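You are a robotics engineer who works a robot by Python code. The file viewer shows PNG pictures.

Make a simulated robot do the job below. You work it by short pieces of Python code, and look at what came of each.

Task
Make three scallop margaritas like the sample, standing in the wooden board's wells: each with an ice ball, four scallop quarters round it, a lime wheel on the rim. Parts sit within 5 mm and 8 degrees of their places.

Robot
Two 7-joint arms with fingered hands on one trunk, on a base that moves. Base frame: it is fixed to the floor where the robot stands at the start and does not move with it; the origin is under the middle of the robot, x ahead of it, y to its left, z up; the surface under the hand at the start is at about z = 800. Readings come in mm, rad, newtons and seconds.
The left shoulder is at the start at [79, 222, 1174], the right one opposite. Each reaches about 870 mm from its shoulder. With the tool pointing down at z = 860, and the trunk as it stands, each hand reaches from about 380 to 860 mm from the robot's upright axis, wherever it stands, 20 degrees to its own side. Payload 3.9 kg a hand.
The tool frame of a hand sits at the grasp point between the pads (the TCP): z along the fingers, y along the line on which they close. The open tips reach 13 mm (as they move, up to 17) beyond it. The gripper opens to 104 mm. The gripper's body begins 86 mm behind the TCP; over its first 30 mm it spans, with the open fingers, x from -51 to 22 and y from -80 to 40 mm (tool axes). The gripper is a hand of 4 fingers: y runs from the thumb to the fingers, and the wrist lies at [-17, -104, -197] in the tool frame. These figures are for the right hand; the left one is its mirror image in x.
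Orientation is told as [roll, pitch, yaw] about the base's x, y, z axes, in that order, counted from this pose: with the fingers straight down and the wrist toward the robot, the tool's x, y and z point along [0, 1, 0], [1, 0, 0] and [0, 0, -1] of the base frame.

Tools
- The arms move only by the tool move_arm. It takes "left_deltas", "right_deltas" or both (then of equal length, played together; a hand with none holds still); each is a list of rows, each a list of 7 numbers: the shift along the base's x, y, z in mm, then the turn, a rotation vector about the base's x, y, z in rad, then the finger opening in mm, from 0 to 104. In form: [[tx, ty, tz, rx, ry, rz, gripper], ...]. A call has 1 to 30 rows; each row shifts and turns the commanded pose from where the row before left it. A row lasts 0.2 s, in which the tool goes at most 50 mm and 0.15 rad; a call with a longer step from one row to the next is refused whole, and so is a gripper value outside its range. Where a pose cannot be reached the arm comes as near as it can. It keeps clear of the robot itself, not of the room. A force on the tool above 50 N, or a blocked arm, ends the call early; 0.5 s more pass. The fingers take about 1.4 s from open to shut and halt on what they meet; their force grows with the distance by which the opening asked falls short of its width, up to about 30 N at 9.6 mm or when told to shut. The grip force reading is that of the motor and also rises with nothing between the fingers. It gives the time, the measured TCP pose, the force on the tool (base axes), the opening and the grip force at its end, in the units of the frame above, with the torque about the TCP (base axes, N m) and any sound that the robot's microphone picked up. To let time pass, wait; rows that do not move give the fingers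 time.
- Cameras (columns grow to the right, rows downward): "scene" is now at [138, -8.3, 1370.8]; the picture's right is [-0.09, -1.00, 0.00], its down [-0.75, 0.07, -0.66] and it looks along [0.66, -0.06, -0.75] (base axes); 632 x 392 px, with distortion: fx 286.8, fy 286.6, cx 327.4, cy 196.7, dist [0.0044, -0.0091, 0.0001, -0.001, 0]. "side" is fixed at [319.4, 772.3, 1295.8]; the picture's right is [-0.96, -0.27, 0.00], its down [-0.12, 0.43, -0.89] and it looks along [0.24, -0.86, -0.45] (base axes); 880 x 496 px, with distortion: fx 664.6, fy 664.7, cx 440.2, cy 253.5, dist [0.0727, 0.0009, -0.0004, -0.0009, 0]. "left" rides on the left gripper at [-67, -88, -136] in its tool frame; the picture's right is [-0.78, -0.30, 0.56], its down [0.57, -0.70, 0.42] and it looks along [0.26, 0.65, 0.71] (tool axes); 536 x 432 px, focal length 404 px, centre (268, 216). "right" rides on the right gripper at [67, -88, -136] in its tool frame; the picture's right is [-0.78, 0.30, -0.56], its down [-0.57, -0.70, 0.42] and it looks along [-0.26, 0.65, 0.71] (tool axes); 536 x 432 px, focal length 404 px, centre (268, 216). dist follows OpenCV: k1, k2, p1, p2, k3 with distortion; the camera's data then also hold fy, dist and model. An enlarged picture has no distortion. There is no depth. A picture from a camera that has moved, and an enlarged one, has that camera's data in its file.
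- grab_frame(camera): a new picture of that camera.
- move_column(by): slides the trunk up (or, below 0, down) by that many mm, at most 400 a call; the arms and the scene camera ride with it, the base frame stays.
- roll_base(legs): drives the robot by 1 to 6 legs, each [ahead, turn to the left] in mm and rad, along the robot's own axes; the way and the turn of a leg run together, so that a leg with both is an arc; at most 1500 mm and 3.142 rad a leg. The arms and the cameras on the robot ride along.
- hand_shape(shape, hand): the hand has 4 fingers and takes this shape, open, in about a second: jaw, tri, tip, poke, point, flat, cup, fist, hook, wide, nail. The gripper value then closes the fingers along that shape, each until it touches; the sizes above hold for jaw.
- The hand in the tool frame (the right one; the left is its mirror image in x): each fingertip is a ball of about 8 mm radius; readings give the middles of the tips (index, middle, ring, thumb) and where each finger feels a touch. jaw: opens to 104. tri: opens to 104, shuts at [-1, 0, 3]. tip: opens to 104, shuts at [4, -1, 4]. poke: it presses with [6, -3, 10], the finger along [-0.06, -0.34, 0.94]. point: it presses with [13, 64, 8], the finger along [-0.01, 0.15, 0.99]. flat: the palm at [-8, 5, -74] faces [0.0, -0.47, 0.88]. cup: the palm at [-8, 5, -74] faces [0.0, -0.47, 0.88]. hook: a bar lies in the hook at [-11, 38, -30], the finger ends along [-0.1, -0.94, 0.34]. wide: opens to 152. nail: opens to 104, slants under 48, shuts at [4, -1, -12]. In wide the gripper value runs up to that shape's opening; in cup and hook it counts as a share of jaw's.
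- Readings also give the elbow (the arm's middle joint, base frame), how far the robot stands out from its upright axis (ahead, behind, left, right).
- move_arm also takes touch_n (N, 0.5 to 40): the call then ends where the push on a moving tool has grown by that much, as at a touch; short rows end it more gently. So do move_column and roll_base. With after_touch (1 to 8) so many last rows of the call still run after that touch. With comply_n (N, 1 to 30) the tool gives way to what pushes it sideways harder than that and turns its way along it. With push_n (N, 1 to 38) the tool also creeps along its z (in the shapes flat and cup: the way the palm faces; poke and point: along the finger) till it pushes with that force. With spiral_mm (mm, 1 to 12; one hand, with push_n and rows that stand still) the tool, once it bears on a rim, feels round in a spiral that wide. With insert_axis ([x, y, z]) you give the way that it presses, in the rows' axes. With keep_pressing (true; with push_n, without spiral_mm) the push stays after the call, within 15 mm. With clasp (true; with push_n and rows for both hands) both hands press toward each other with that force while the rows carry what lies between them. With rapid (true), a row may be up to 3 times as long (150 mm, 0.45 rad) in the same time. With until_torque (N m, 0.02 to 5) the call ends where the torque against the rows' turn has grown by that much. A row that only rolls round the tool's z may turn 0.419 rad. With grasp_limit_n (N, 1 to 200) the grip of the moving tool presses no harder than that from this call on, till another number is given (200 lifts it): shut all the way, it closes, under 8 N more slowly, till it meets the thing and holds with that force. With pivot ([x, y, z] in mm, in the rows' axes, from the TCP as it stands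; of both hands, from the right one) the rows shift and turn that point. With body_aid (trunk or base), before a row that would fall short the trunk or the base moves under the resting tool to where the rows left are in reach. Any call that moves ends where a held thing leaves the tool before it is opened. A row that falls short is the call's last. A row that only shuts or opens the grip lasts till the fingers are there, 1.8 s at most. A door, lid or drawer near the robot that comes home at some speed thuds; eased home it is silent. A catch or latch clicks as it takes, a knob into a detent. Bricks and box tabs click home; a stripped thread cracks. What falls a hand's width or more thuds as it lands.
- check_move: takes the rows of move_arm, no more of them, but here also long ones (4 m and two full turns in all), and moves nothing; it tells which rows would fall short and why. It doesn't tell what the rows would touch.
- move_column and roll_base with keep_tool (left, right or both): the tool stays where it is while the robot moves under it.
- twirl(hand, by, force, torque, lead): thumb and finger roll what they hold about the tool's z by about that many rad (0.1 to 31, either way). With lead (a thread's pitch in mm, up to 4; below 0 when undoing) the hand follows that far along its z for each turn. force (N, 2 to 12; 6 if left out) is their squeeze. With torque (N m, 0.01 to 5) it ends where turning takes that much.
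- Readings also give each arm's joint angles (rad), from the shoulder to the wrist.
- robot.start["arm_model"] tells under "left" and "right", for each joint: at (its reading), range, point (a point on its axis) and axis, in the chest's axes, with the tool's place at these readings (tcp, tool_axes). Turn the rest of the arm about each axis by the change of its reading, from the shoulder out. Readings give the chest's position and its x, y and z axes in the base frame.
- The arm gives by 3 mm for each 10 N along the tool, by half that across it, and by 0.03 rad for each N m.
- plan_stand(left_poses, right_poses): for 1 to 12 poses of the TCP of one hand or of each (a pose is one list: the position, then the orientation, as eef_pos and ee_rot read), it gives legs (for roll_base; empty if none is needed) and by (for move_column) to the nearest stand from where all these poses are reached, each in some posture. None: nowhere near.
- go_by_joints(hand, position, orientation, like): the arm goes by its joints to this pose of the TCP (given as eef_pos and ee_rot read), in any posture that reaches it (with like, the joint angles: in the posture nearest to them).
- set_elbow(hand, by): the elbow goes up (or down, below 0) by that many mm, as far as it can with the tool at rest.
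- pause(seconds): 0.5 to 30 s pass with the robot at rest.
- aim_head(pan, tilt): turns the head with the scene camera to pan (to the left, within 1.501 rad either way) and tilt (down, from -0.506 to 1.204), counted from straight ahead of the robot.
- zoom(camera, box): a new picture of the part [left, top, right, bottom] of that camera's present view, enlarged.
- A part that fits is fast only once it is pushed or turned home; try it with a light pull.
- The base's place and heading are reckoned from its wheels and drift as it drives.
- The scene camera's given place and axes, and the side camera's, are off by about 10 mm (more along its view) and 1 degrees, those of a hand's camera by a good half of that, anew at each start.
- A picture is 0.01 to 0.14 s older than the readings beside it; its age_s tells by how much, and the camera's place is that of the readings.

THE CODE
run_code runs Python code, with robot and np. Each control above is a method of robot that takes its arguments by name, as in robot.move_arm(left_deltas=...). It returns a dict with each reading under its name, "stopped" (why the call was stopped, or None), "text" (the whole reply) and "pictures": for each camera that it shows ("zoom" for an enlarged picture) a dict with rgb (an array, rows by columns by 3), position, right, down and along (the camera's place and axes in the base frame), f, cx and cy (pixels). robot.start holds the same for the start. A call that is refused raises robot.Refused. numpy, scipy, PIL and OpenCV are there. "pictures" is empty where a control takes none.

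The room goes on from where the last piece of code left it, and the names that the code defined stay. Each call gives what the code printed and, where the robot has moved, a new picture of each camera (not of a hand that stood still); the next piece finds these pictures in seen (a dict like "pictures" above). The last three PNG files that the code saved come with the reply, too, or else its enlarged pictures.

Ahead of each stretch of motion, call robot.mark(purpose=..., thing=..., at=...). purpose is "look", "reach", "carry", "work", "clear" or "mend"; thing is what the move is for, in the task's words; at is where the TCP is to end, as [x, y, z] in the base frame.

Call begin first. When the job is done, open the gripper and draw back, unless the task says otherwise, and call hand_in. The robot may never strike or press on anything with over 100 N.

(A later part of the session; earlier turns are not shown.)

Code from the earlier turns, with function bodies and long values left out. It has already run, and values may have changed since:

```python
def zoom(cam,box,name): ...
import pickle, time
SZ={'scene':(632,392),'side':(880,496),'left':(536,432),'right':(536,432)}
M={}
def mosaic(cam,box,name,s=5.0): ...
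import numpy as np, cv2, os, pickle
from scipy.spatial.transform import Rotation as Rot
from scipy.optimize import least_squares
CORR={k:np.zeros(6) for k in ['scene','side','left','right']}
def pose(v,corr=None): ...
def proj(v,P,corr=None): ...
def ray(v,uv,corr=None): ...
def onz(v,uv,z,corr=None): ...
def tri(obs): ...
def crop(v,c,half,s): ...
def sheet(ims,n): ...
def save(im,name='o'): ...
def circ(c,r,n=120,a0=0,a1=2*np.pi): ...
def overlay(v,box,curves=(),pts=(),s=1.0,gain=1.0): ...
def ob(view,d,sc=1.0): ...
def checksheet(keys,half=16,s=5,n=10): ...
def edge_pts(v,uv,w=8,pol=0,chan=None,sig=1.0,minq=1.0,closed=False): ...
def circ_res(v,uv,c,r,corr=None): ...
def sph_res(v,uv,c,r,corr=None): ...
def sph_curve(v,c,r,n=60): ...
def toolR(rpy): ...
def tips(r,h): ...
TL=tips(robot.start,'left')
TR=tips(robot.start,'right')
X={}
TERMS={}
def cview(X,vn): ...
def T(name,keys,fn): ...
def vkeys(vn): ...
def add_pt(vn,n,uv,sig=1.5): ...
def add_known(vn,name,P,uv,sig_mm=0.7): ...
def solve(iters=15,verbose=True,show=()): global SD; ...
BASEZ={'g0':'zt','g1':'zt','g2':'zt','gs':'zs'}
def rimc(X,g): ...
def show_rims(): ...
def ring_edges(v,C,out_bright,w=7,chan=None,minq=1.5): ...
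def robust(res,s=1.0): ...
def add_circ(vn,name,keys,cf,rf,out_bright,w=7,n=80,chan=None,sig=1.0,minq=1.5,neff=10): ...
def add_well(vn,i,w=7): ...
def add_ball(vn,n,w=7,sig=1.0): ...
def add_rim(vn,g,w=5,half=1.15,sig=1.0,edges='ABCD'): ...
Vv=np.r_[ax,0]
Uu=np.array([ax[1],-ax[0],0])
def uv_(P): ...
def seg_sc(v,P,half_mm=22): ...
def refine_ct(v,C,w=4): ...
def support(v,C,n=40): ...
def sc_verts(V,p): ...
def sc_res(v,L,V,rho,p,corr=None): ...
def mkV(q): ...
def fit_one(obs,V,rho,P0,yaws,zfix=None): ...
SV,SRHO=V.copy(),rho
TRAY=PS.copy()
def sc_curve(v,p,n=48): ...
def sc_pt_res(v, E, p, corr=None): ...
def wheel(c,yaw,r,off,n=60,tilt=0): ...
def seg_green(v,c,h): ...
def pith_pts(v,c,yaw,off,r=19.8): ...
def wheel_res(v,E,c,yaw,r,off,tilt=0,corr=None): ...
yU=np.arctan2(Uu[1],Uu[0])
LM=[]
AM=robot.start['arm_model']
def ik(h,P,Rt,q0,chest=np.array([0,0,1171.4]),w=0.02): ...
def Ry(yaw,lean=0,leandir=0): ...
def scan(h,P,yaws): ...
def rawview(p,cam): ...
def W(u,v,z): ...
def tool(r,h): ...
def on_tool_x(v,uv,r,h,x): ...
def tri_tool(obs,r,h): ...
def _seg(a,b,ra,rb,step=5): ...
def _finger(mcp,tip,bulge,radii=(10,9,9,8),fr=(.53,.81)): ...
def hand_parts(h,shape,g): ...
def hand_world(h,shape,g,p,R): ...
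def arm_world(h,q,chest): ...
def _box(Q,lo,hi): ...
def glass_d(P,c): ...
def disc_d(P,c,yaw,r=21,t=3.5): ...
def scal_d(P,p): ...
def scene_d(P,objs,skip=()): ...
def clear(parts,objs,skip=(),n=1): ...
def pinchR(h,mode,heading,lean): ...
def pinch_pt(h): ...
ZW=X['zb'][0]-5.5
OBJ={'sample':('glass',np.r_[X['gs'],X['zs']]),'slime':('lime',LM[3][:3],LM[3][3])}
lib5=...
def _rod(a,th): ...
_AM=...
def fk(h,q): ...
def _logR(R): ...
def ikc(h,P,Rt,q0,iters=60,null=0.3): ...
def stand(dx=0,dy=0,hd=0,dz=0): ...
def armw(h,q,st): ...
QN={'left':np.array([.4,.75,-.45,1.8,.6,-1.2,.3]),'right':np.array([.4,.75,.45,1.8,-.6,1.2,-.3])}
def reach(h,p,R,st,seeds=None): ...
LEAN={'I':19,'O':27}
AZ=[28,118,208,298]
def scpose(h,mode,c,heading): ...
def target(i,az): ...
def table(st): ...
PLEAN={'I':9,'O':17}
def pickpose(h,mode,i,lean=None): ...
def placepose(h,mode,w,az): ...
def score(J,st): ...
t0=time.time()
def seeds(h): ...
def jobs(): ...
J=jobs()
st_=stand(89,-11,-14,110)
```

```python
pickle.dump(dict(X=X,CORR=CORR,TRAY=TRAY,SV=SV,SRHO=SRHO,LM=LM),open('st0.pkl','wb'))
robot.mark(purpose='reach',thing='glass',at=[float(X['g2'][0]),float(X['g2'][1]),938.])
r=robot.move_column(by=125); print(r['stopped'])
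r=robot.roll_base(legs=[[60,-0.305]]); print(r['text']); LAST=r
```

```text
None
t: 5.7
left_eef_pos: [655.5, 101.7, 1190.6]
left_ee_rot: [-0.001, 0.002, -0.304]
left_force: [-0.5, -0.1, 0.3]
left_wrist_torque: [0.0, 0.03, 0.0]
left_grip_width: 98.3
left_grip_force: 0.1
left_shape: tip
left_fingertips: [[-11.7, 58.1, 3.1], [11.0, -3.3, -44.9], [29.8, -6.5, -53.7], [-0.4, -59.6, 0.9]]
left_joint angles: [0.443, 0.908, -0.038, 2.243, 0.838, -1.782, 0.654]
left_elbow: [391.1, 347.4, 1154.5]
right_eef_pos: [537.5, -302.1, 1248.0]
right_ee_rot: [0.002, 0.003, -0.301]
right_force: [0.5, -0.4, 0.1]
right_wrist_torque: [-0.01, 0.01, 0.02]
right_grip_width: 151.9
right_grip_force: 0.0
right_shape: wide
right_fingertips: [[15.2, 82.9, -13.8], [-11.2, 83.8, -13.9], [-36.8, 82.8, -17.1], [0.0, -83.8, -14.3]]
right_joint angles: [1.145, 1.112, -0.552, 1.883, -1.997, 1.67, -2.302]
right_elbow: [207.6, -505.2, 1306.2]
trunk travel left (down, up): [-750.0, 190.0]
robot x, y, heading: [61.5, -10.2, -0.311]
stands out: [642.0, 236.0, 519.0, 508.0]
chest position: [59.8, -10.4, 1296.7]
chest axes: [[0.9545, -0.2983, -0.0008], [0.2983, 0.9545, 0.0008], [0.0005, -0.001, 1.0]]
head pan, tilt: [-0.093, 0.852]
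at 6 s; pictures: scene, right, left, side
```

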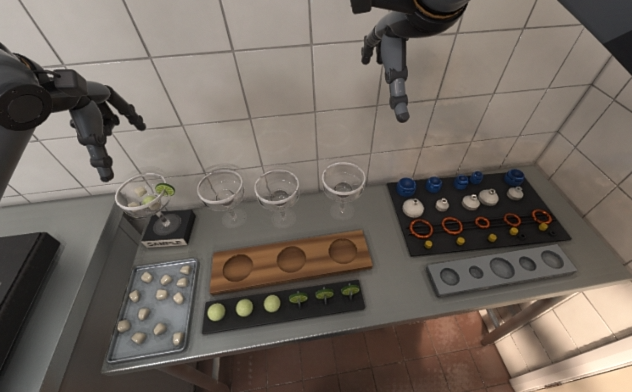

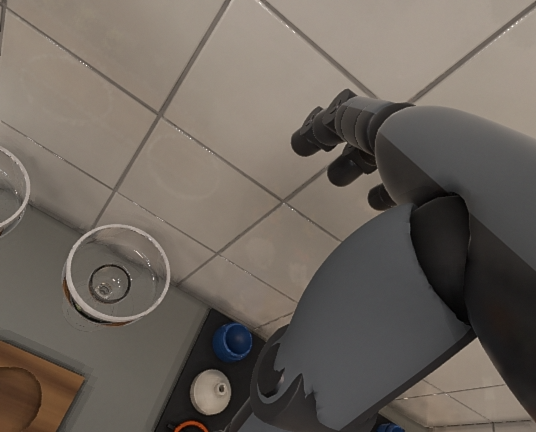

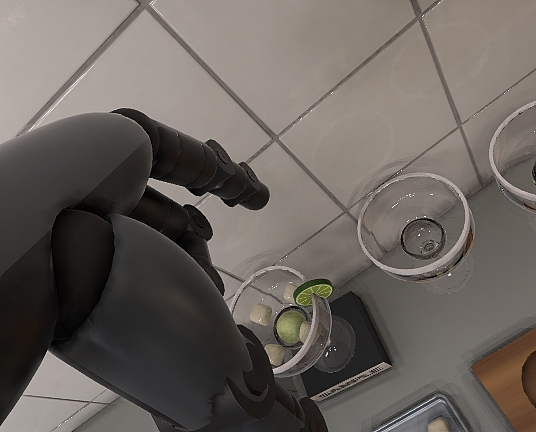

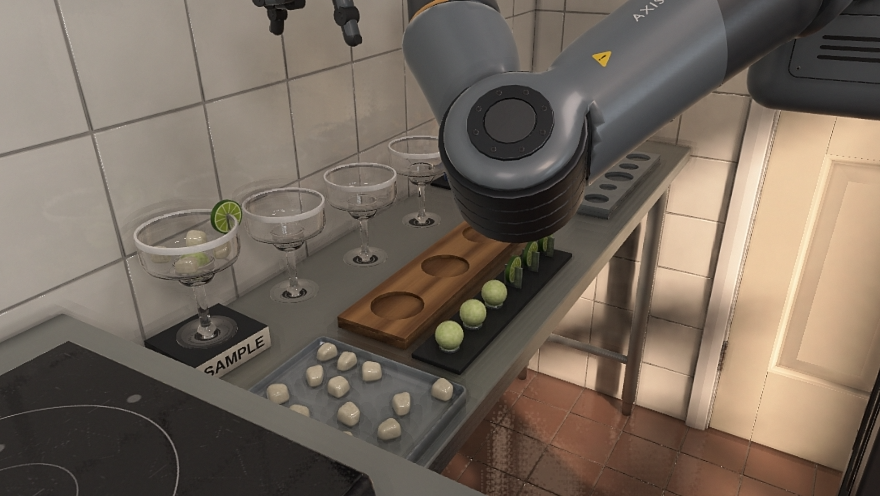

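```python
mosaic('scene',[105,155,380,365],'S2',6); mosaic('left',[225,165,536,432],'L2',3); mosaic('right',[0,140,180,432],'R2',3)
mosaic('scene',[355,20,425,130],'S2h',6); mosaic('scene',[70,105,160,190],'S2l',6); mosaic('side',[255,0,375,60],'D2h',6)
RD={n:LAST for n in ['S2','L2','R2','S2h','S2l','D2h']}
OLD={'S0','L0','R0'}
X['odo']=np.zeros(3); T('odoprior',['odo'],lambda X:X['odo']/[6,6,15])   # mm, mm, mrad
def odoT(X): return Rot.from_rotvec([0,0,X['odo'][2]*1e-3]).as_matrix(),np.r_[X['odo'][:2],0]
def cview(X,vn):
    v=M[vn]; c=X['c_'+v['cam']]+(X['dv_'+vn] if 'dv_'+vn in X else 0)
    if vn in OLD:
        t0,R0_=pose(v,np.zeros(6)); t,R=pose(v,c); Ro,to=odoT(X)
        return np.r_[(Ro@t+to-t0)@R0_,Rot.from_matrix(R0_.T@Ro@R).as_rotvec()]
    return c
def vkeys(vn): return ['c_'+M[vn]['cam']]+(['dv_'+vn] if 'dv_'+vn in X else [])+(['odo'] if vn in OLD else [])
for tn,(ks,fn) in list(TERMS.items()):
    if isinstance(tn,tuple) and tn[0] in('pt','circ','sph') and tn[1] in OLD: TERMS[tn]=(ks+['odo'],fn)
    if isinstance(tn,tuple) and tn[0]=='kn': TERMS.pop(tn)
def add_known(vn,name,P,uv,sig_mm=0.7,old=False):
    uv=np.array(uv,float); P=np.array(P); s=sig_mm*M[vn]['f']/np.linalg.norm(P-M[vn]['position'])
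    def fn(X):
        Q=odoT(X)[0]@P+odoT(X)[1] if old else P
        return (proj(M[vn],Q,cview(X,vn))-uv)/s
    T(('kn',vn,name),vkeys(vn)+(['odo'] if old else []),fn)
for i,uv in enumerate([(943,510),(880,567),(808,602),(1545,605)]): add_known('D0','tl%d'%i,TL[i],uv,1,True)
for i,uv in {0:(1309,41),1:(1389,37),3:(1461,281)}.items(): add_known('S0','tr%d'%i,TR[i],uv,1,True)
for i,uv in {0:(1108,768),1:(1248,868)}.items(): add_known('R0','tr%d'%i,TR[i],uv,1,True)
_solve=solve
def solve(**kw):
    _solve(**kw)
    for vn in M:
        if vn in OLD or 'dv_'+vn in X: M[vn]['dv']=cview(X,vn)-X['c_'+M[vn]['cam']]
def model_curves():
    cs=[circ(np.r_[X[g][:2],X[BASEZ[g]][0]+X['eA'][1]],X['eA'][0],70) for g in BASEZ if g in ACTIVE]+[circ(np.r_[X['w%d'%i],X['zb']],X['Rw'][0],40) for i in range(3)]
    return cs
ACTIVE=['g0','g1','g2','gs']
CORN=['bBL','bBR','bFL','bFR','sBL','sBR','sFL','sFR']
for n in ('S2','L2','R2'):
    v=M[n]; h,w=v['rgb'].shape[:2]; save(overlay(v,(0,0,w,h),model_curves(),[X[c] for c in CORN],s=min(1,1400/w)),n)
```

```text
S2 (1254, 1646, 3) 12 1707.3 1329.0 249.0
L2 (801, 933, 3) 6 1210.2 129.0 153.0
R2 (876, 540, 3) 6 1210.2 804.0 228.0
S2h (655, 634, 3) 2 1704.0 -56.0 1052.0
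S2l (507, 633, 3) 2 1703.95 1578.0 547.0
D2h (497, 881, 3) 1 4036.4 1191.0 1522.0
at 6 s; pictures: S2.png, L2.png, R2.png
```

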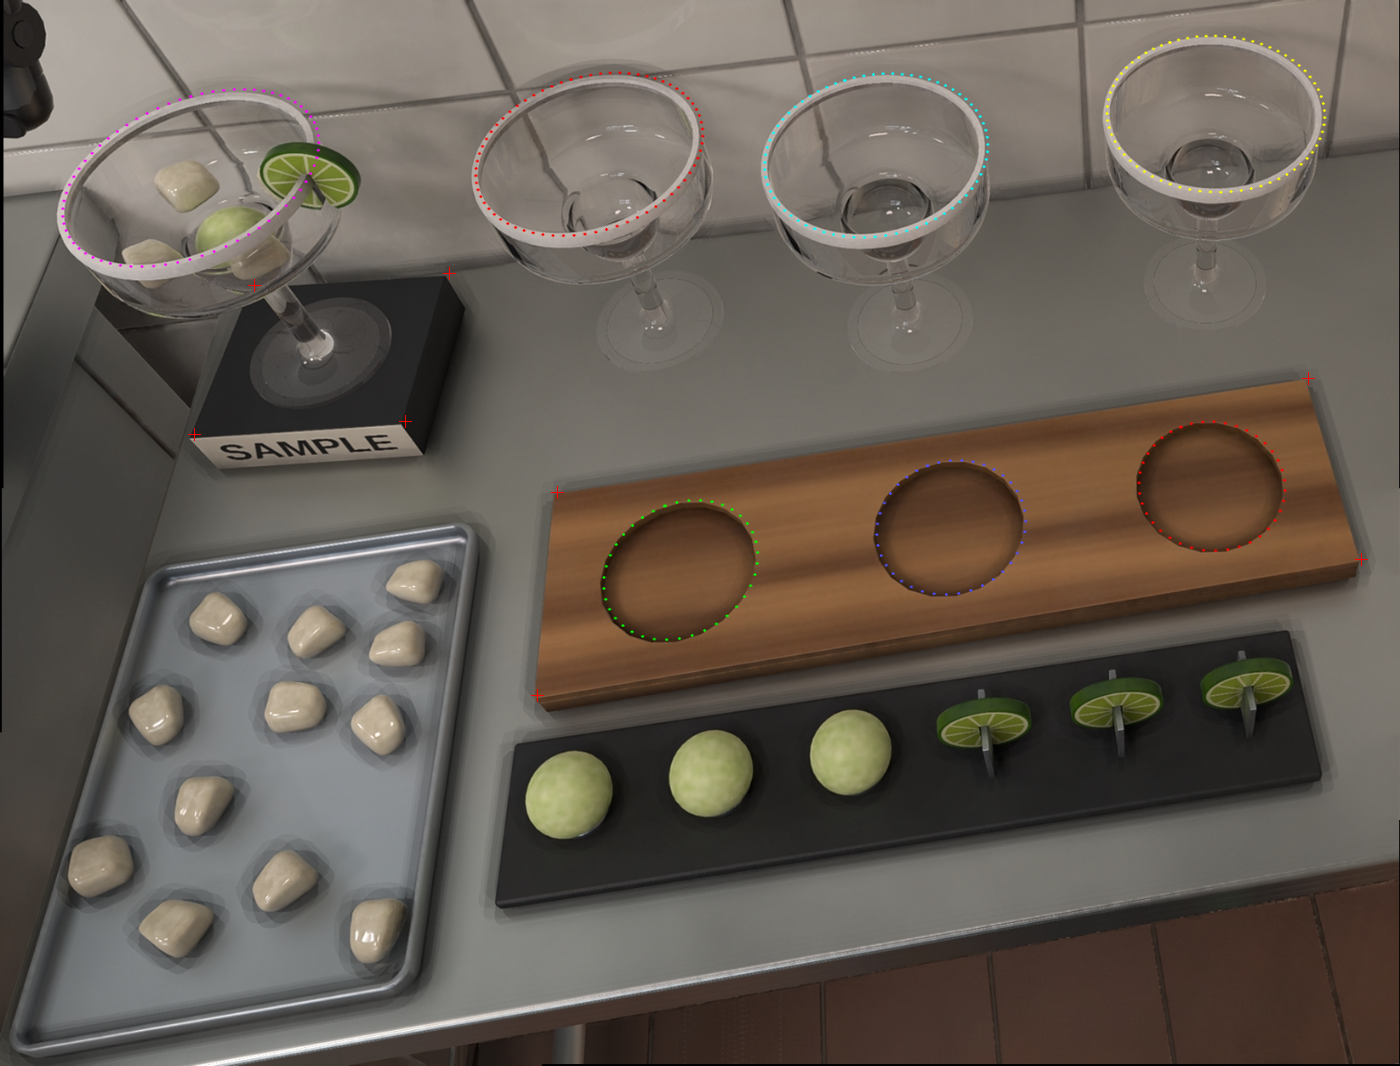

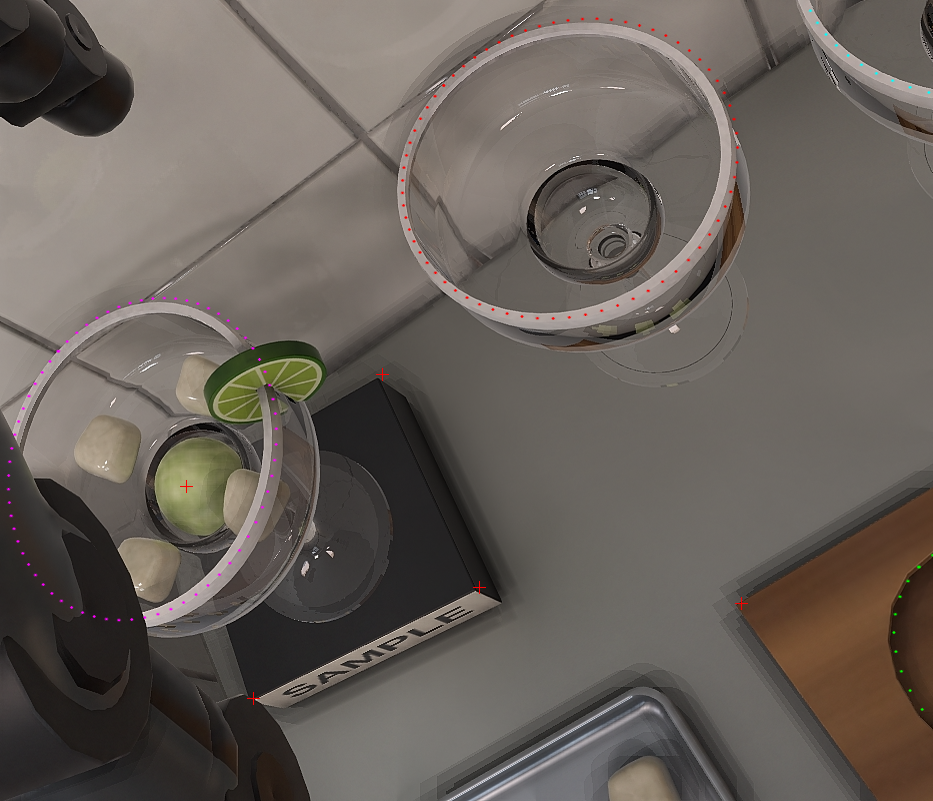

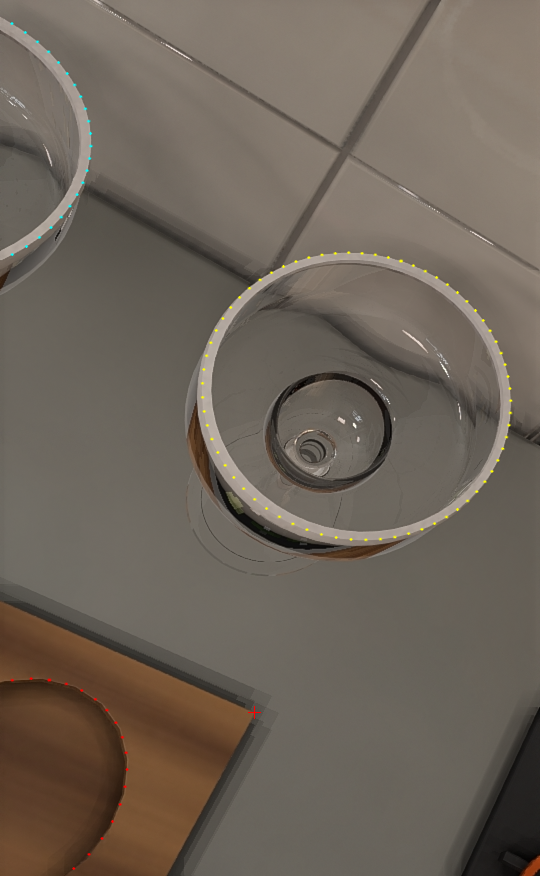

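```python
def add_dv(vn,sp=0.3,sr=0.0007):
    X['dv_'+vn]=np.zeros(6); T(('dvp',vn),['dv_'+vn],lambda X:X['dv_'+vn]/np.array([sp]*3+[sr]*3))
X['Rt']=np.array([8.]); T('Rtp',['Rt'],lambda X:(X['Rt']-8)/1.0)
TIPE={}
def add_tip(vn,h,i,w=8,half=80,br=1,sig_mm=0.45,old=False,rd=None,shift=(0,0),rot=0):
    v=M[vn]; r=rd or RD[vn]; p,R=tool(r,h); P=tips(r,h)[i]; loc=np.array(r[h+'_fingertips'][i])
    base=np.array([loc[0],-29 if i==3 else 29,-88.]); d=R@(loc-base); d/=np.linalg.norm(d)
    Pw=odoT(X)[0]@P+odoT(X)[1] if old else P
    c=proj(v,Pw); dd=proj(v,Pw+d)-c; dd/=np.linalg.norm(dd)
    uv=proj(v,sph_curve(v,Pw,X['Rt'][0],73))[:-1]; ang=np.degrees(np.arctan2((uv-c)@[-dd[1],dd[0]],(uv-c)@dd))-rot; o=np.argsort(ang); uv=uv[o][np.abs(ang[o])<half]+shift
    Tn=np.gradient(uv,axis=0); N=np.stack([Tn[:,1],-Tn[:,0]],1); sg=np.sign(((uv-c-shift)*N).sum())
    E=edge_pts(v,uv,w,int(sg*br),minq=1.5); TERMS.pop(('tip',vn,h,i),None)
    if len(E)<10: return None
    px=v['f']/np.linalg.norm(P-v['position'])
    s=least_squares(lambda q:np.r_[sph_res(v,E+q,Pw,X['Rt'][0]),q*.02],[0,0.],loss='cauchy',f_scale=.15*px); E=E[np.abs(s.fun[:-2])<.35*px]
    if len(E)<10: return None
    sg_=sig_mm*px*np.sqrt(len(E)/2)
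    T(('tip',vn,h,i),vkeys(vn)+['Rt']+(['odo'] if old else []),lambda X:sph_res(v,E,odoT(X)[0]@P+odoT(X)[1] if old else P,X['Rt'][0],cview(X,vn))/sg_)
    TIPE[(vn,h,i)]=(E,Pw); return (-s.x/px).round(1),len(E)
def tipsheet(keys=None,n=8):
    ims=[]
    for kk in (keys or TIPE):
        E,P=TIPE[kk]; v=M[kk[0]]; c=proj(v,P); h=14*v['f']/np.linalg.norm(P-v['position'])
        im=overlay(v,(c[0]-h,c[1]-h,c[0]+h,c[1]+h),[sph_curve(v,P,X['Rt'][0],30),E],s=90/h,gain=1.5); cv2.putText(im,'%s %s %d'%(kk[0],kk[1][0],kk[2]),(2,12),0,0.45,(0,255,255),1); ims.append(im)
    return sheet(ims,n)
def add_line(vn,a,b,w=5,chan=[1.5,0,-1.5],sig=1.0,minq=2.0):
    v=M[vn]; s=np.linspace(.03,.97,80)[:,None]; P=X[a]+(X[b]-X[a])*s; t,R=pose(v); P=P[((P-t)@R)[:,2]>50]
    TERMS.pop(('line',vn,a,b),None)
    if len(P)<10: return 0
    E=edge_pts(v,proj(v,P),w,0,chan,minq=minq)
    if len(E)<10: return 0
    def res(X,E):
        t,d=ray(v,E,cview(X,vn)); n=np.cross(X[a]-t,X[b]-t); n/=np.linalg.norm(n); return d@n*v['f']
    r0=res(X,E); x=np.linspace(-1,1,len(E)); s=least_squares(lambda q:r0-q[0]-q[1]*x,[np.median(r0),0],loss='cauchy',f_scale=.4); E=E[np.abs(s.fun)<.9]
    if len(E)<10: return 0
    T(('line',vn,a,b),vkeys(vn)+[a,b],lambda X:res(X,E)/(sig*np.sqrt(len(E)/3))); return len(E)
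for vn in ['S2','L2','R2','S0','L0','R0']: add_dv(vn)
for tn,(ks,fn) in list(TERMS.items()):
    if isinstance(tn,tuple) and tn[0] in('pt','circ','sph','kn') and tn[1] in OLD: TERMS[tn]=(ks+['dv_'+tn[1]],fn)
for rep in range(3):
    w=9 if rep==0 else 3
    for vn,gs in dict(S2=['g0','g1','g2','gs'],L2=['g0','gs'],R2=['g2']).items():
        for g in gs: c=add_rim(vn,g,w,edges='ABC' if vn!='S2' else 'ABCD')
    for i in range(3): add_well('S2',i,w); add_ball('S2','ball%d'%i,w)
    add_well('R2',2,w)
    for vn,a,b in [('S2','bBL','bBR'),('S2','bBR','bFR'),('S2','bBL','bFL'),('L2','bBL','bBR'),('L2','bBL','bFL'),('R2','bBL','bBR'),('R2','bBR','bFR'),('R0','bBL','bBR'),('S0','bBL','bBR')]: n=add_line(vn,a,b,w)
    solve(verbose=False)
for kk in [t for t in TERMS if t[0]=='kn']: TERMS.pop(kk)
for rep in range(2):
    for i in range(4): print('D0',i,add_tip('D0','left',i,half=70,old=True,rd=robot.start))
    for i in (0,1,3): print('S0',i,add_tip('S0','right',i,half=70,old=True,rd=robot.start))
    for i in (0,1): print('R0',i,add_tip('R0','right',i,w=14,old=True,rd=robot.start))
    for i in (0,1,3): print('S2h',i,add_tip('S2h','right',i))
    for i in (0,3): print('S2l',i,add_tip('S2l','left',i),'D2h',add_tip('D2h','left',i))
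    print('L2',add_tip('L2','left',0,w=14))
    break
save(tipsheet(),'a')
solve(show=['odo','Rt','zb','zt','g0','g1','g2','w0','w1','w2','ball2'])
```

```text
D0 0 (array([ 0.1, -1.1]), 20)
D0 1 (array([-0.3, -0.8]), 16)
D0 2 (array([-0.4, -0.3]), 16)
D0 3 (array([0.7, 0.5]), 18)
S0 0 (array([ 0.4, -1.7]), 28)
S0 1 (array([ 0.6, -1.6]), 26)
S0 3 (array([-0.7, -0. ]), 13)
R0 0 (array([ 0.6, -0.3]), 28)
R0 1 (array([0.9, 0.1]), 30)
S2h 0 (array([-0.9, -3.4]), 13)
S2h 1 (array([-1.3, -1.8]), 25)
S2h 3 (array([-1.4, -0.7]), 31)
S2l 0 None D2h None
S2l 3 (array([-3.1, -0.2]), 12) D2h None
L2 (array([-1.7, -0.9]), 29)
cost 97.10640163731145 it 3
scene [-6.26  0.11 15.23] [-1.02  0.3   1.33] sd [0.74 0.65 0.82] [0.07 0.07 0.05]
side [ 2.29 -6.98 -1.03] [-0.16 -0.65 -0.08] sd [1.23 0.65 1.23] [0.04 0.07 0.07]
left [-2.03 -2.4   5.81] [-0.51 -0.02 -0.17] sd [0.66 0.64 0.72] [0.11 0.09 0.08]
right [ 2.81 -1.42  4.29] [0.13 0.06 0.34] sd [0.65 0.54 0.73] [0.09 0.09 0.06]
odo [-1.21 -0.3   2.1 ] [0.41 0.72 0.91]
Rt [7.86] [0.32]
zb [819.54] [0.56]
zt [801.17] [0.71]
g0 [767.56  -1.05] [0.56 0.53]
g1 [ 707.02 -133.08] [0.55 0.46]
g2 [ 662.64 -301.02] [0.64 0.48]
w0 [596.42  22.03] [0.58 0.51]
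w1 [ 563.64 -108.75] [0.6  0.48]
w2 [ 530.88 -239.52] [0.66 0.49]
ball2 [470.19 -30.8  829.63] [0.6  0.52 0.53]
big []
at 6 s; pictures: a.png
```

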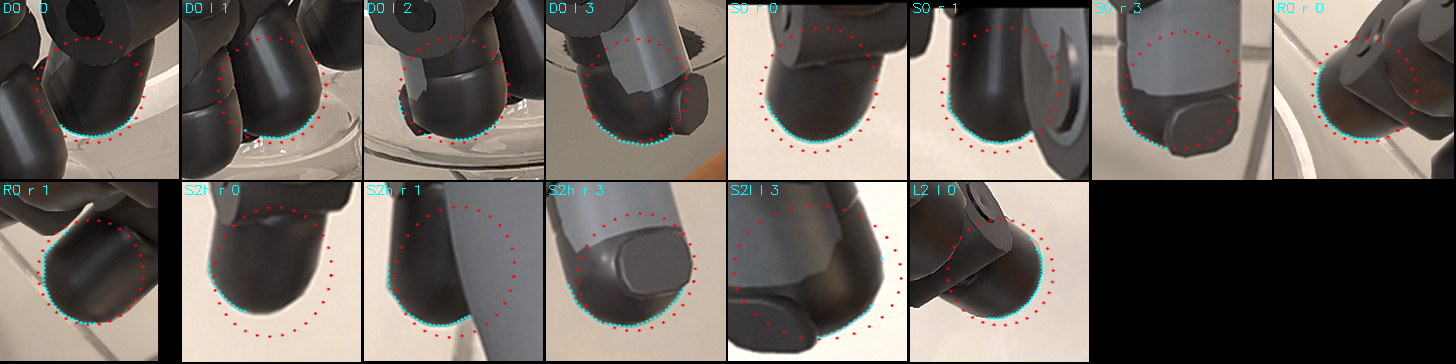

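```python
lib6=r'''
from scipy.spatial.transform import Slerp
GCMD={'left':104.,'right':152.}
def cur(h): return tool(LAST,h)
def chest(): return np.array(LAST['chest position'],float),np.array(LAST['chest axes'],float).T
def plan(h,wps,v=40.,w=0.125,blend=25.,acc=14.,vend=None,start=None):
    """wps: (p,R or None,g or None). Rounded corners, eased ends. Returns sampled poses."""
    p0,R0_=start or cur(h); P=[p0]; Rs=[R0_]; G=[GCMD[h]]
    for p,R,g in wps: P.append(np.array(p,float)); Rs.append(Rs[-1] if R is None else R); G.append(G[-1] if g is None else g)
    P=np.array(P); L=[max(np.linalg.norm(P[i+1]-P[i]),np.linalg.norm(Rot.from_matrix(Rs[i+1]@Rs[i].T).as_rotvec())*v/w,1e-3) for i in range(len(P)-1)]
    S=np.r_[0,np.cumsum(L)]; n=max(int(S[-1]*2),20); s=np.linspace(0,S[-1],n)
    Q=Rot.from_matrix(np.array(Rs)); q=Slerp(S,Q)(np.clip(s,0,S[-1])).as_quat()
    for i in range(1,n):
        if q[i]@q[i-1]<0: q[i]*=-1
    D=np.column_stack([np.interp(s,S,P[:,j]) for j in range(3)]+[q,np.interp(s,S,G)])
    kk=int(blend/(S[-1]/n)/2)
    if kk>1 and len(P)>2:
        kk=min(kk,n//2-1); ext=np.vstack([2*D[0]-D[kk:0:-1],D,2*D[-1]-D[-2:-kk-2:-1]]); ker=np.ones(2*kk+1)/(2*kk+1)
        D=np.column_stack([np.convolve(ext[:,j],ker,'valid') for j in range(8)])
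    N=1
    while True:
        i=np.arange(N); sp=np.minimum(np.minimum((i+.7)*acc,(N-i-.3)*(vend or acc)),v)
        if sp.sum()>=S[-1]: break
        N+=1
    t=np.cumsum(sp)/sp.sum()*S[-1]
    E=np.column_stack([np.interp(t,s,D[:,j]) for j in range(8)])
    return [(p0,R0_,GCMD[h])]+[(e[:3],Rot.from_quat(e[3:7]).as_matrix(),float(np.clip(e[7],0,152))) for e in E]
def rows_of(path):
    return [[float(x) for x in np.r_[b[0]-a[0],Rot.from_matrix(b[1]@a[1].T).as_rotvec(),b[2]]] for a,b in zip(path[:-1],path[1:])]
def path_clear(h,path,skip=(),held=None,gw=None,n=4):
    st=chest(); q=np.array(LAST[h+'_joint angles']); worst={}; mm=9
    for j,(a,b) in enumerate(zip(path[:-1],path[1:])):
        q,e,m=ikc(h,(b[0]-st[0])@st[1],st[1].T@b[1],q,25,0.1); mm=min(mm,m if e<3 else -e)
        for s in (.33,.66,1):
            p=a[0]+(b[0]-a[0])*s; R=Rot.from_rotvec(Rot.from_matrix(b[1]@a[1].T).as_rotvec()*s).as_matrix()@a[1]
            parts=hand_world(h,LAST[h+'_shape'],gw or b[2],p,R)
            if s==1: parts.update(armw(h,q,st))
            res=clear(parts,OBJ,skip,6)
            if held is not None: res+=clear({'held':np.hstack([held[:,:3]@R.T+p,held[:,3:]])},OBJ,skip,4)
            for d,kx,lab in res:
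                kk=(kx,lab=='held')
                if kk not in worst or d<worst[kk][0]: worst[kk]=(d,kx,lab,j)
    return sorted(worst.values())[:n],round(mm,2)
def brief(r,h):
    print('t',r['t'],'stopped',r['stopped'],'| pos',r[h+'_eef_pos'],'rot',np.degrees(r[h+'_ee_rot']).round(1),'F',r[h+'_force'],'w',r[h+'_grip_width'],'gf',r[h+'_grip_force'],'q',r[h+'_joint angles'])
    extra=[l for l in r['text'].split('\n') if not any(l.startswith(k) for k in ('t:','left_','right_','trunk','robot x','stands','chest','head'))]
    tch=[l for l in r['text'].split('\n') if l.startswith(h) and 'touch' in l]
    if extra or tch: print('  ',extra,tch)
def run(h,rows,**kw):
    global LAST
    for i in range(0,len(rows),30):
        r=robot.move_arm(**{h+'_deltas':rows[i:i+30]},**kw); LAST=r; GCMD[h]=rows[min(i+29,len(rows)-1)][6]; brief(r,h)
        if r['stopped']: break
    return r
def go(h,path,purpose,thing,**kw):
    robot.mark(purpose=purpose,thing=thing,at=[float(x) for x in path[-1][0]])
    r=run(h,rows_of(path),**kw); p,R=cur(h)
    print('   miss',(p-path[-1][0]).round(1),np.degrees(Rot.from_matrix(R@path[-1][1].T).as_rotvec()).round(1)); return r
def chk(h,path):
    rows=rows_of(path); return robot.check_move(**{h+'_deltas':rows[:30]})['text'][:400]
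def frame_update():
    global Uu,Vv,yU
    ax=X['w0']-X['w2']; ax=ax/np.linalg.norm(ax); Vv=np.r_[ax,0]; Uu=np.array([ax[1],-ax[0],0]); yU=np.arctan2(Uu[1],Uu[0])
'''
open('lib6.py','w').write(lib6); exec(lib6); frame_update()
for i in range(3): OBJ['g%d'%i]=('glass',np.r_[X['g%d'%i],X['zt']]); OBJ['ball%d'%i]=('ball',X['ball%d'%i].copy())
OBJ['sample']=('glass',np.r_[X['gs'],X['zs']])
RG=Ry(-15); pg=np.r_[X['g2'],X['zt'][0]+135]-RG@[-5.5,0,0]
path=plan('right',[(pg+[-25,5,130],RG,136),(pg+[0,0,60],RG,128),(pg+[0,0,32],RG,126)],blend=50)
print(len(path),path_clear('right',path),chk('right',path))
go('right',path,'reach','glass')
print(LAST['right_fingertips'])
```

```text
12 ([(14.7, 'wall', 'index', 9), (22.8, 'g2', 'thumb', 10), (109.5, 'g1', 'index', 10), (145.9, 'board', 'thumb', 10)], 0.48) every row is in reach
right fingertips at the last pose, as now bent (base frame): [[748.0, -301.0, 983.0], [742.0, -326.0, 982.0], [734.0, -351.0, 986.0], [582.0, -272.0, 983.0]]
t 8.4 stopped None | pos [663.5, -294.2, 969.7] rot [ -0.2   0.  -15. ] F [-0.1, 0.4, -0.1] w 128.8 gf 0.0 q [0.941, 0.719, -0.883, 1.377, -2.421, 1.103, -2.377]
   ["right joints allow a turn about the tool's z of: [1.745, -0.349]"] []
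   miss [-0.6  1.5  1.5] [-0.2  0.  -0. ]
[[13.2, 68.9, -3.9], [-12.7, 70.9, -3.0], [-36.3, 71.5, -6.6], [0.8, -70.1, -3.4]]
at 8 s; pictures: scene, right, side
```

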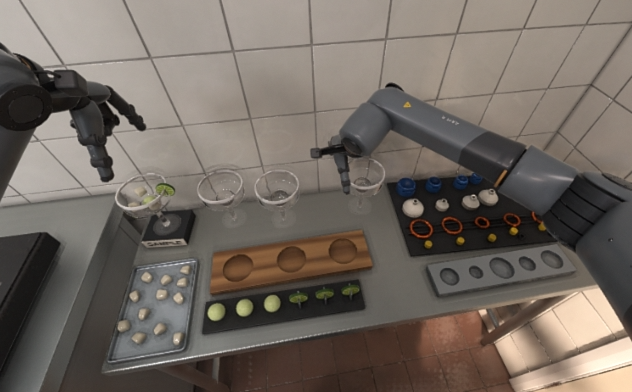

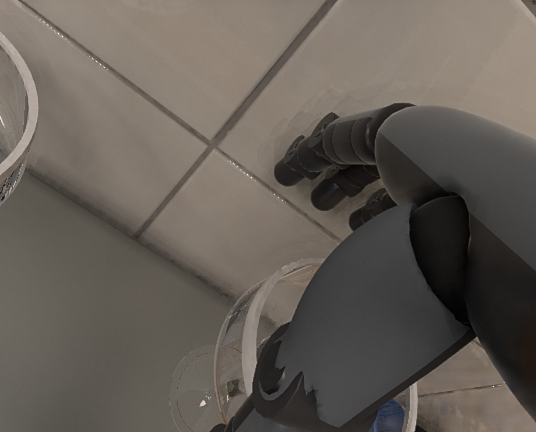

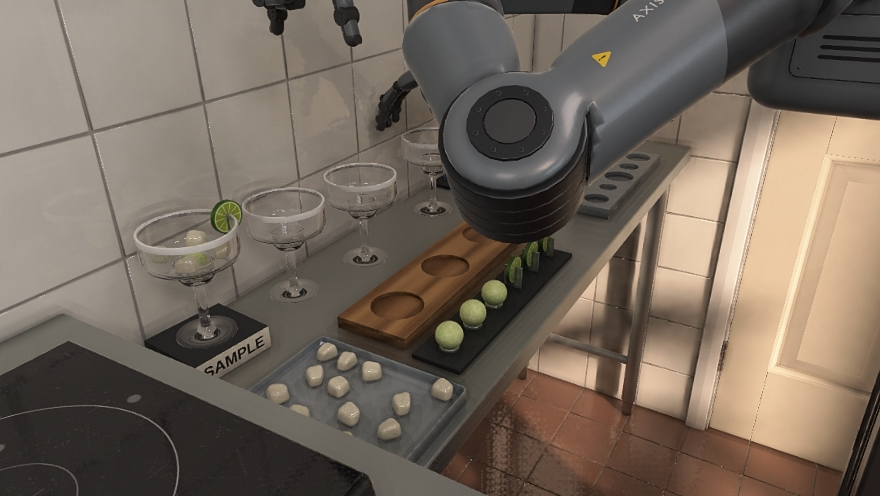

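```python
print(LAST['text'])
mosaic('scene',[300,135,400,225],'S3',6); mosaic('side',[365,70,475,235],'D3',6); mosaic('right',[150,90,430,432],'R3',2)
for n in ('S3','D3','R3'):
    RD[n]=LAST; v=M[n]; h,w=v['rgb'].shape[:2]; save(overlay(v,(0,0,w,h),model_curves()+[sph_curve(v,p,8,30) for p in tips(LAST,'right')]),n)
```

```text
t: 8.4
left_eef_pos: [655.2, 102.1, 1190.7]
left_ee_rot: [-0.001, 0.002, -0.304]
left_force: [0.4, 0.5, -0.5]
left_wrist_torque: [0.01, -0.01, -0.02]
left_grip_width: 98.3
left_grip_force: 0.0
left_shape: tip
left_fingertips: [[-11.7, 58.1, 3.1], [11.0, -3.3, -44.9], [29.8, -6.5, -53.7], [-0.4, -59.6, 0.9]]
left_joint angles: [0.443, 0.908, -0.038, 2.243, 0.838, -1.782, 0.653]
left_elbow: [389.6, 346.8, 1152.3]
right_eef_pos: [663.5, -294.2, 969.7]
right_ee_rot: [-0.003, 0.0, -0.262]
right_force: [-0.1, 0.4, -0.1]
right_wrist_torque: [-0.03, 0.01, 0.01]
right_grip_width: 128.8
right_grip_force: 0.0
right_shape: wide
right_fingertips: [[13.2, 68.9, -3.9], [-12.7, 70.9, -3.0], [-36.3, 71.5, -6.6], [0.8, -70.1, -3.4]]
right_joint angles: [0.941, 0.719, -0.883, 1.377, -2.421, 1.103, -2.377]
right_elbow: [257.9, -443.2, 1192.7]
right joints allow a turn about the tool's z of: [1.745, -0.349]
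trunk travel left (down, up): [-750.0, 190.0]
robot x, y, heading: [61.5, -10.2, -0.311]
stands out: [751.0, 236.0, 519.0, 434.0]
chest position: [58.4, -9.3, 1297.0]
chest axes: [[0.9542, -0.2992, -0.0002], [0.2992, 0.9542, 0.0], [0.0002, -0.0001, 1.0]]
head pan, tilt: [-0.093, 0.852]
S3 (538, 633, 3) 2 1709.5 182.0 369.0
D3 (989, 881, 3) 3 3996.3 561.0 1099.0
R3 (684, 560, 3) 4 807.0 236.0 252.0
at 8 s; pictures: S3.png, D3.png, R3.png
```

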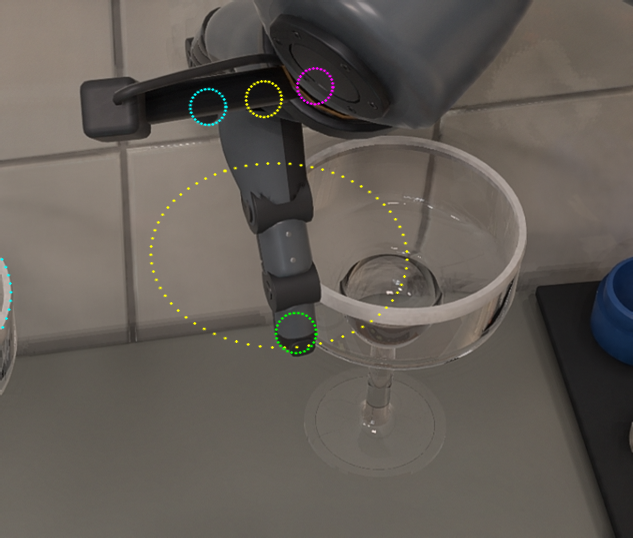

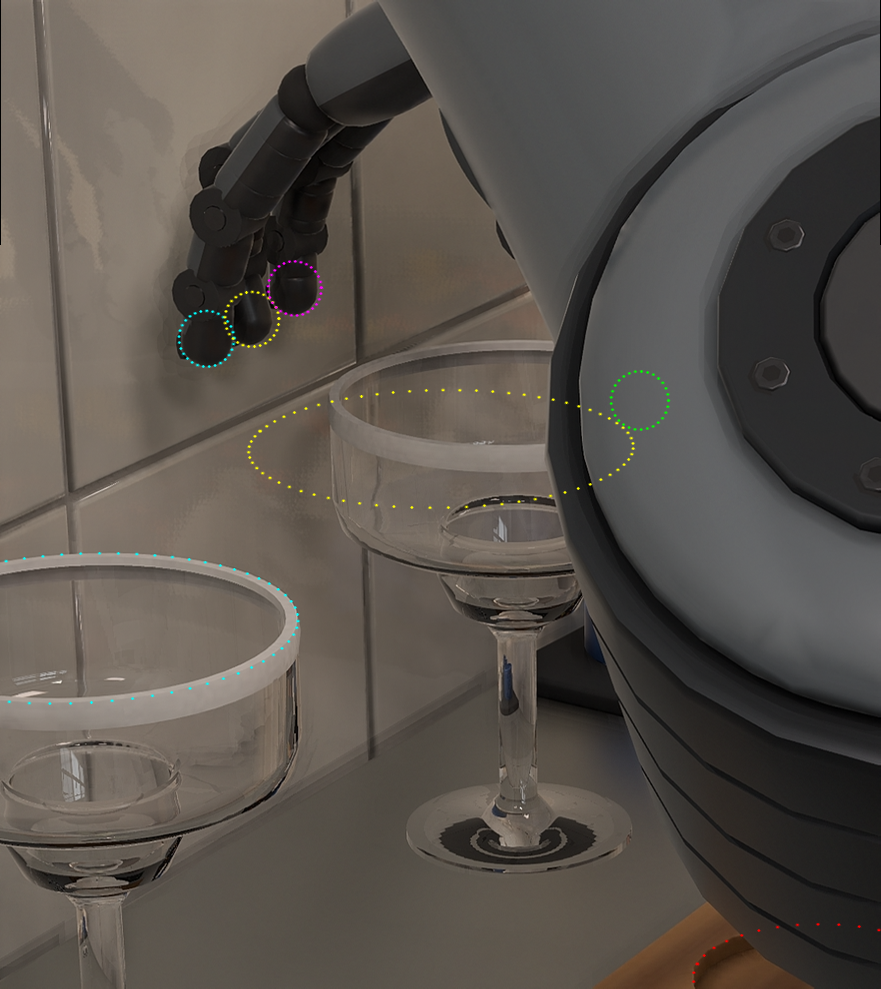

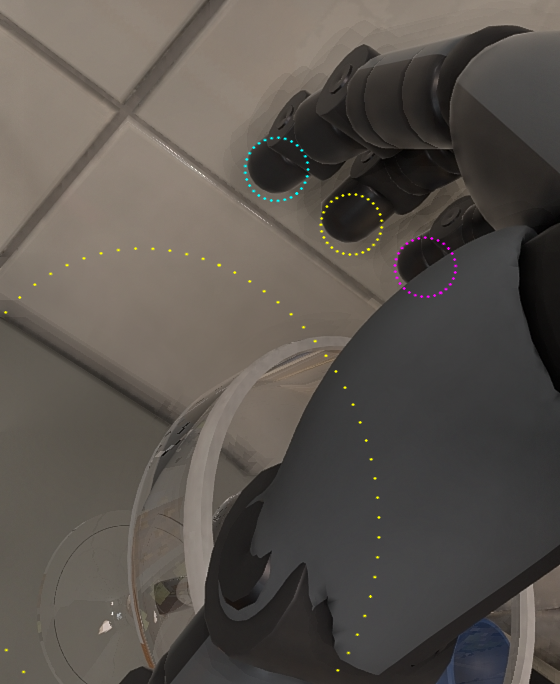

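```python
def freeze(g):
    """keep old observations of a thing that has moved under an old name"""
    n=g+'_old%d'%len(X); X[n]=X[g].copy()
    class Alias(dict): pass
    for tn,(ks,fn) in list(TERMS.items()):
        if g in ks:
            def fn2(Xx,fn=fn):
                sv=Xx[g]; Xx[g]=Xx[n]
                try: return fn(Xx)
                finally: Xx[g]=sv
            TERMS[tn]=([n if a==g else a for a in ks],fn2)
freeze('g2')
X['g2']=onz(M['S3'],(375,424),X['zt'][0]+2)[:2]; print(X['g2'])
for vn in ('S3','R3'): add_dv(vn)
for rep in range(3):
    w=8 if rep==0 else 3
    print(add_rim('S3','g2',w),add_rim('D3','g2',w),add_rim('D3','g1',w))
    solve(verbose=False)
print([add_tip('D3','right',i,half=60) for i in range(3)],[add_tip('R3','right',i) for i in range(2)])
solve(show=['g2','g1','zt','Rt']); print(uv_(X['g2']))
v=M['R3']; a=overlay(v,(0,250,560,684),model_curves())
sA=rawview(seen['scene'],'scene')
def compare(vnew,vold,z=815):
    # warp the old view onto the new through the plane z and show the difference
    h,w=vnew['rgb'].shape[:2]; uv=np.stack(np.meshgrid(np.arange(w),np.arange(h)),-1).astype(float); q=proj(vold,onz(vnew,uv,z)).astype(np.float32)
    src=vold['rgb']; kf=vold['f']/vnew['f']
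    if kf>1.5: src=cv2.GaussianBlur(src,(0,0),kf*.45)
    o=cv2.remap(src,q[...,0],q[...,1],cv2.INTER_LINEAR); return np.stack([vnew['rgb'][...,1],o[...,1],o[...,1]],-1)
d=compare(sA,M['S2'])[150:370,100:400]; save(np.hstack([a,cv2.resize(d,(592,434),interpolation=cv2.INTER_CUBIC)]),'a')
```

```text
[ 655.43 -357.15]
[43, 40, 44, 32] [27, 23, 30, 25] [33, 30, 33, 32]
[45, 40, 44, 38] [29, 26, 30, 26] [33, 32, 33, 32]
[45, 40, 44, 38] [29, 26, 30, 26] [33, 32, 33, 32]
[(array([ 0.2, -0.2]), 17), (array([-1.2, -0.7]), 16), (array([-0. , -0.2]), 19)] [(array([ 0.6, -1.7]), 30), (array([ 0.1, -2.6]), 21)]
cost 117.26385231316927 it 3
scene [-6.35  0.13 15.27] [-1.04  0.31  1.35] sd [0.65 0.57 0.76] [0.05 0.06 0.04]
side [ 2.01 -6.85 -1.12] [-0.17 -0.62 -0.07] sd [1.12 0.56 1.16] [0.02 0.06 0.05]
left [-1.95 -2.36  5.95] [-0.52  0.   -0.15] sd [0.64 0.62 0.7 ] [0.1  0.09 0.07]
right [ 2.63 -0.61  4.51] [0.13 0.05 0.37] sd [0.56 0.46 0.66] [0.08 0.08 0.06]
g2 [ 657.28 -357.57] [0.51 0.52]
g1 [ 706.76 -133.1 ] [0.4  0.44]
zt [800.86] [0.49]
Rt [7.97] [0.29]
big []
[ 151.48 -353.45]
at 8 s; pictures: a.png
```

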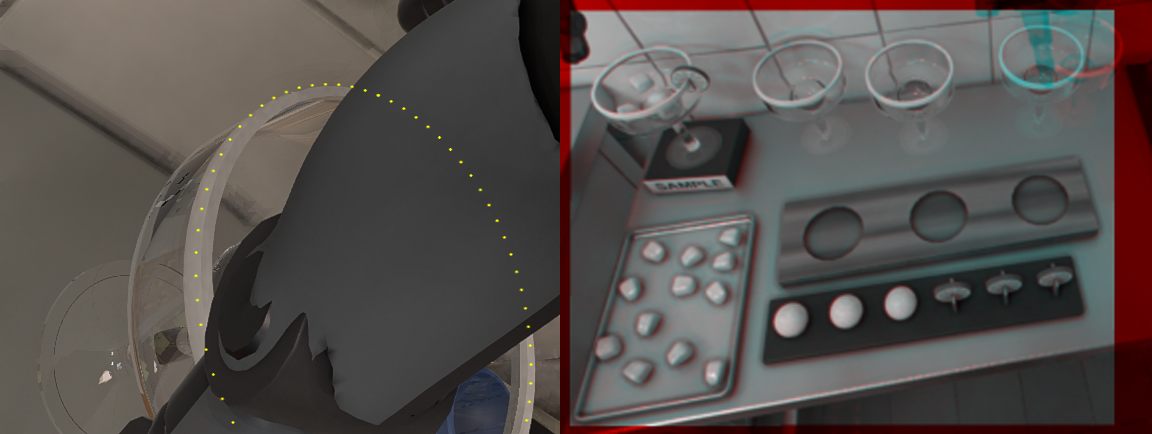

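```python
OBJ['g2']=('glass',np.r_[X['g2'],X['zt']])
pg=np.r_[X['g2'],X['zt'][0]+135]-RG@[-5.5,0,0]
path=plan('right',[(pg+[0,0,30],RG,123),(pg+[0,0,19],RG,122)],blend=14,v=30,acc=10)
print(len(path),path_clear('right',path),chk('right',path))
go('right',path,'reach','glass')
print(LAST['right_fingertips'])
def snap(cam,P,half_mm,name,s=6,quiet=True):
    """one enlarged picture round the point P"""
    W_,H_=SZ[cam]; base=rawview(SEEN[cam],cam) if cam in('scene','side') else dict(SEEN[cam],cam=cam)
    c=proj(base,P); px=base['f']/max(((np.asarray(P)-pose(base)[0])@pose(base)[1])[2],30)
    hh=max(half_mm*px,H_/12); hw=hh*W_/H_
    if hh>H_/2: hh=H_/2; hw=W_/2
    cx=np.clip(c[0],hw,W_-hw); cy=np.clip(c[1],hh,H_-hh)
    v=dict(robot.zoom(camera=cam,box=[float(cx-hw),float(cy-hh),float(cx+hw),float(cy+hh)])['pictures']['zoom']); v['cam']=cam; M[name]=v; RD[name]=LAST; return v
SEEN=dict(seen)
_run=run
def run(h,rows,**kw):
    r=_run(h,rows,**kw); SEEN.update(r['pictures']); return r
SEEN.update(LAST['pictures']); print(LAST['pictures'].keys())
def full(v,cs=(),pts=(),s=1,gain=1.2): h,w=v['rgb'].shape[:2]; return overlay(v,(0,0,w,h),cs,pts,s,gain)
def tipcurves(v,h,idx=range(4)): return [sph_curve(v,tips(LAST,h)[i],8,24) for i in idx]
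ims=[]
for cam,n in (('scene','S4'),('side','D4')):
    v=snap(cam,np.r_[X['g2'],930],90,n); ims.append(full(v,model_curves()+tipcurves(v,'right')))
save(sheet(ims,2),'a')
```

```text
6 ([(8.0, 'wall', 'index', 3), (10.4, 'g2', 'thumb', 4), (108.8, 'parts', 'ring', 4), (110.2, 'g1', 'index', 0)], 0.59) every row is in reach
right fingertips at the last pose, as now bent (base frame): [[729.0, -357.0, 958.0], [724.0, -381.0, 957.0], [718.0, -405.0, 960.0], [591.0, -334.0, 957.0]]
t 9.8 stopped None | pos [658.4, -351.4, 952.1] rot [ -0.2   0.  -15. ] F [0.2, -0.2, -0.5] w 120.5 gf 0.1 q [0.892, 0.806, -0.873, 1.328, -2.342, 0.995, -2.485]
   ["right joints allow a turn about the tool's z of: [1.745, -0.349]"] []
   miss [-0.3  0.9 -2.8] [-0.2  0.  -0. ]
[[13.8, 67.7, -1.6], [-11.4, 68.9, -1.1], [-36.6, 69.1, -5.1], [-0.1, -68.9, -4.3]]
dict_keys([])
at 10 s; pictures: scene, right, side, a.png
```

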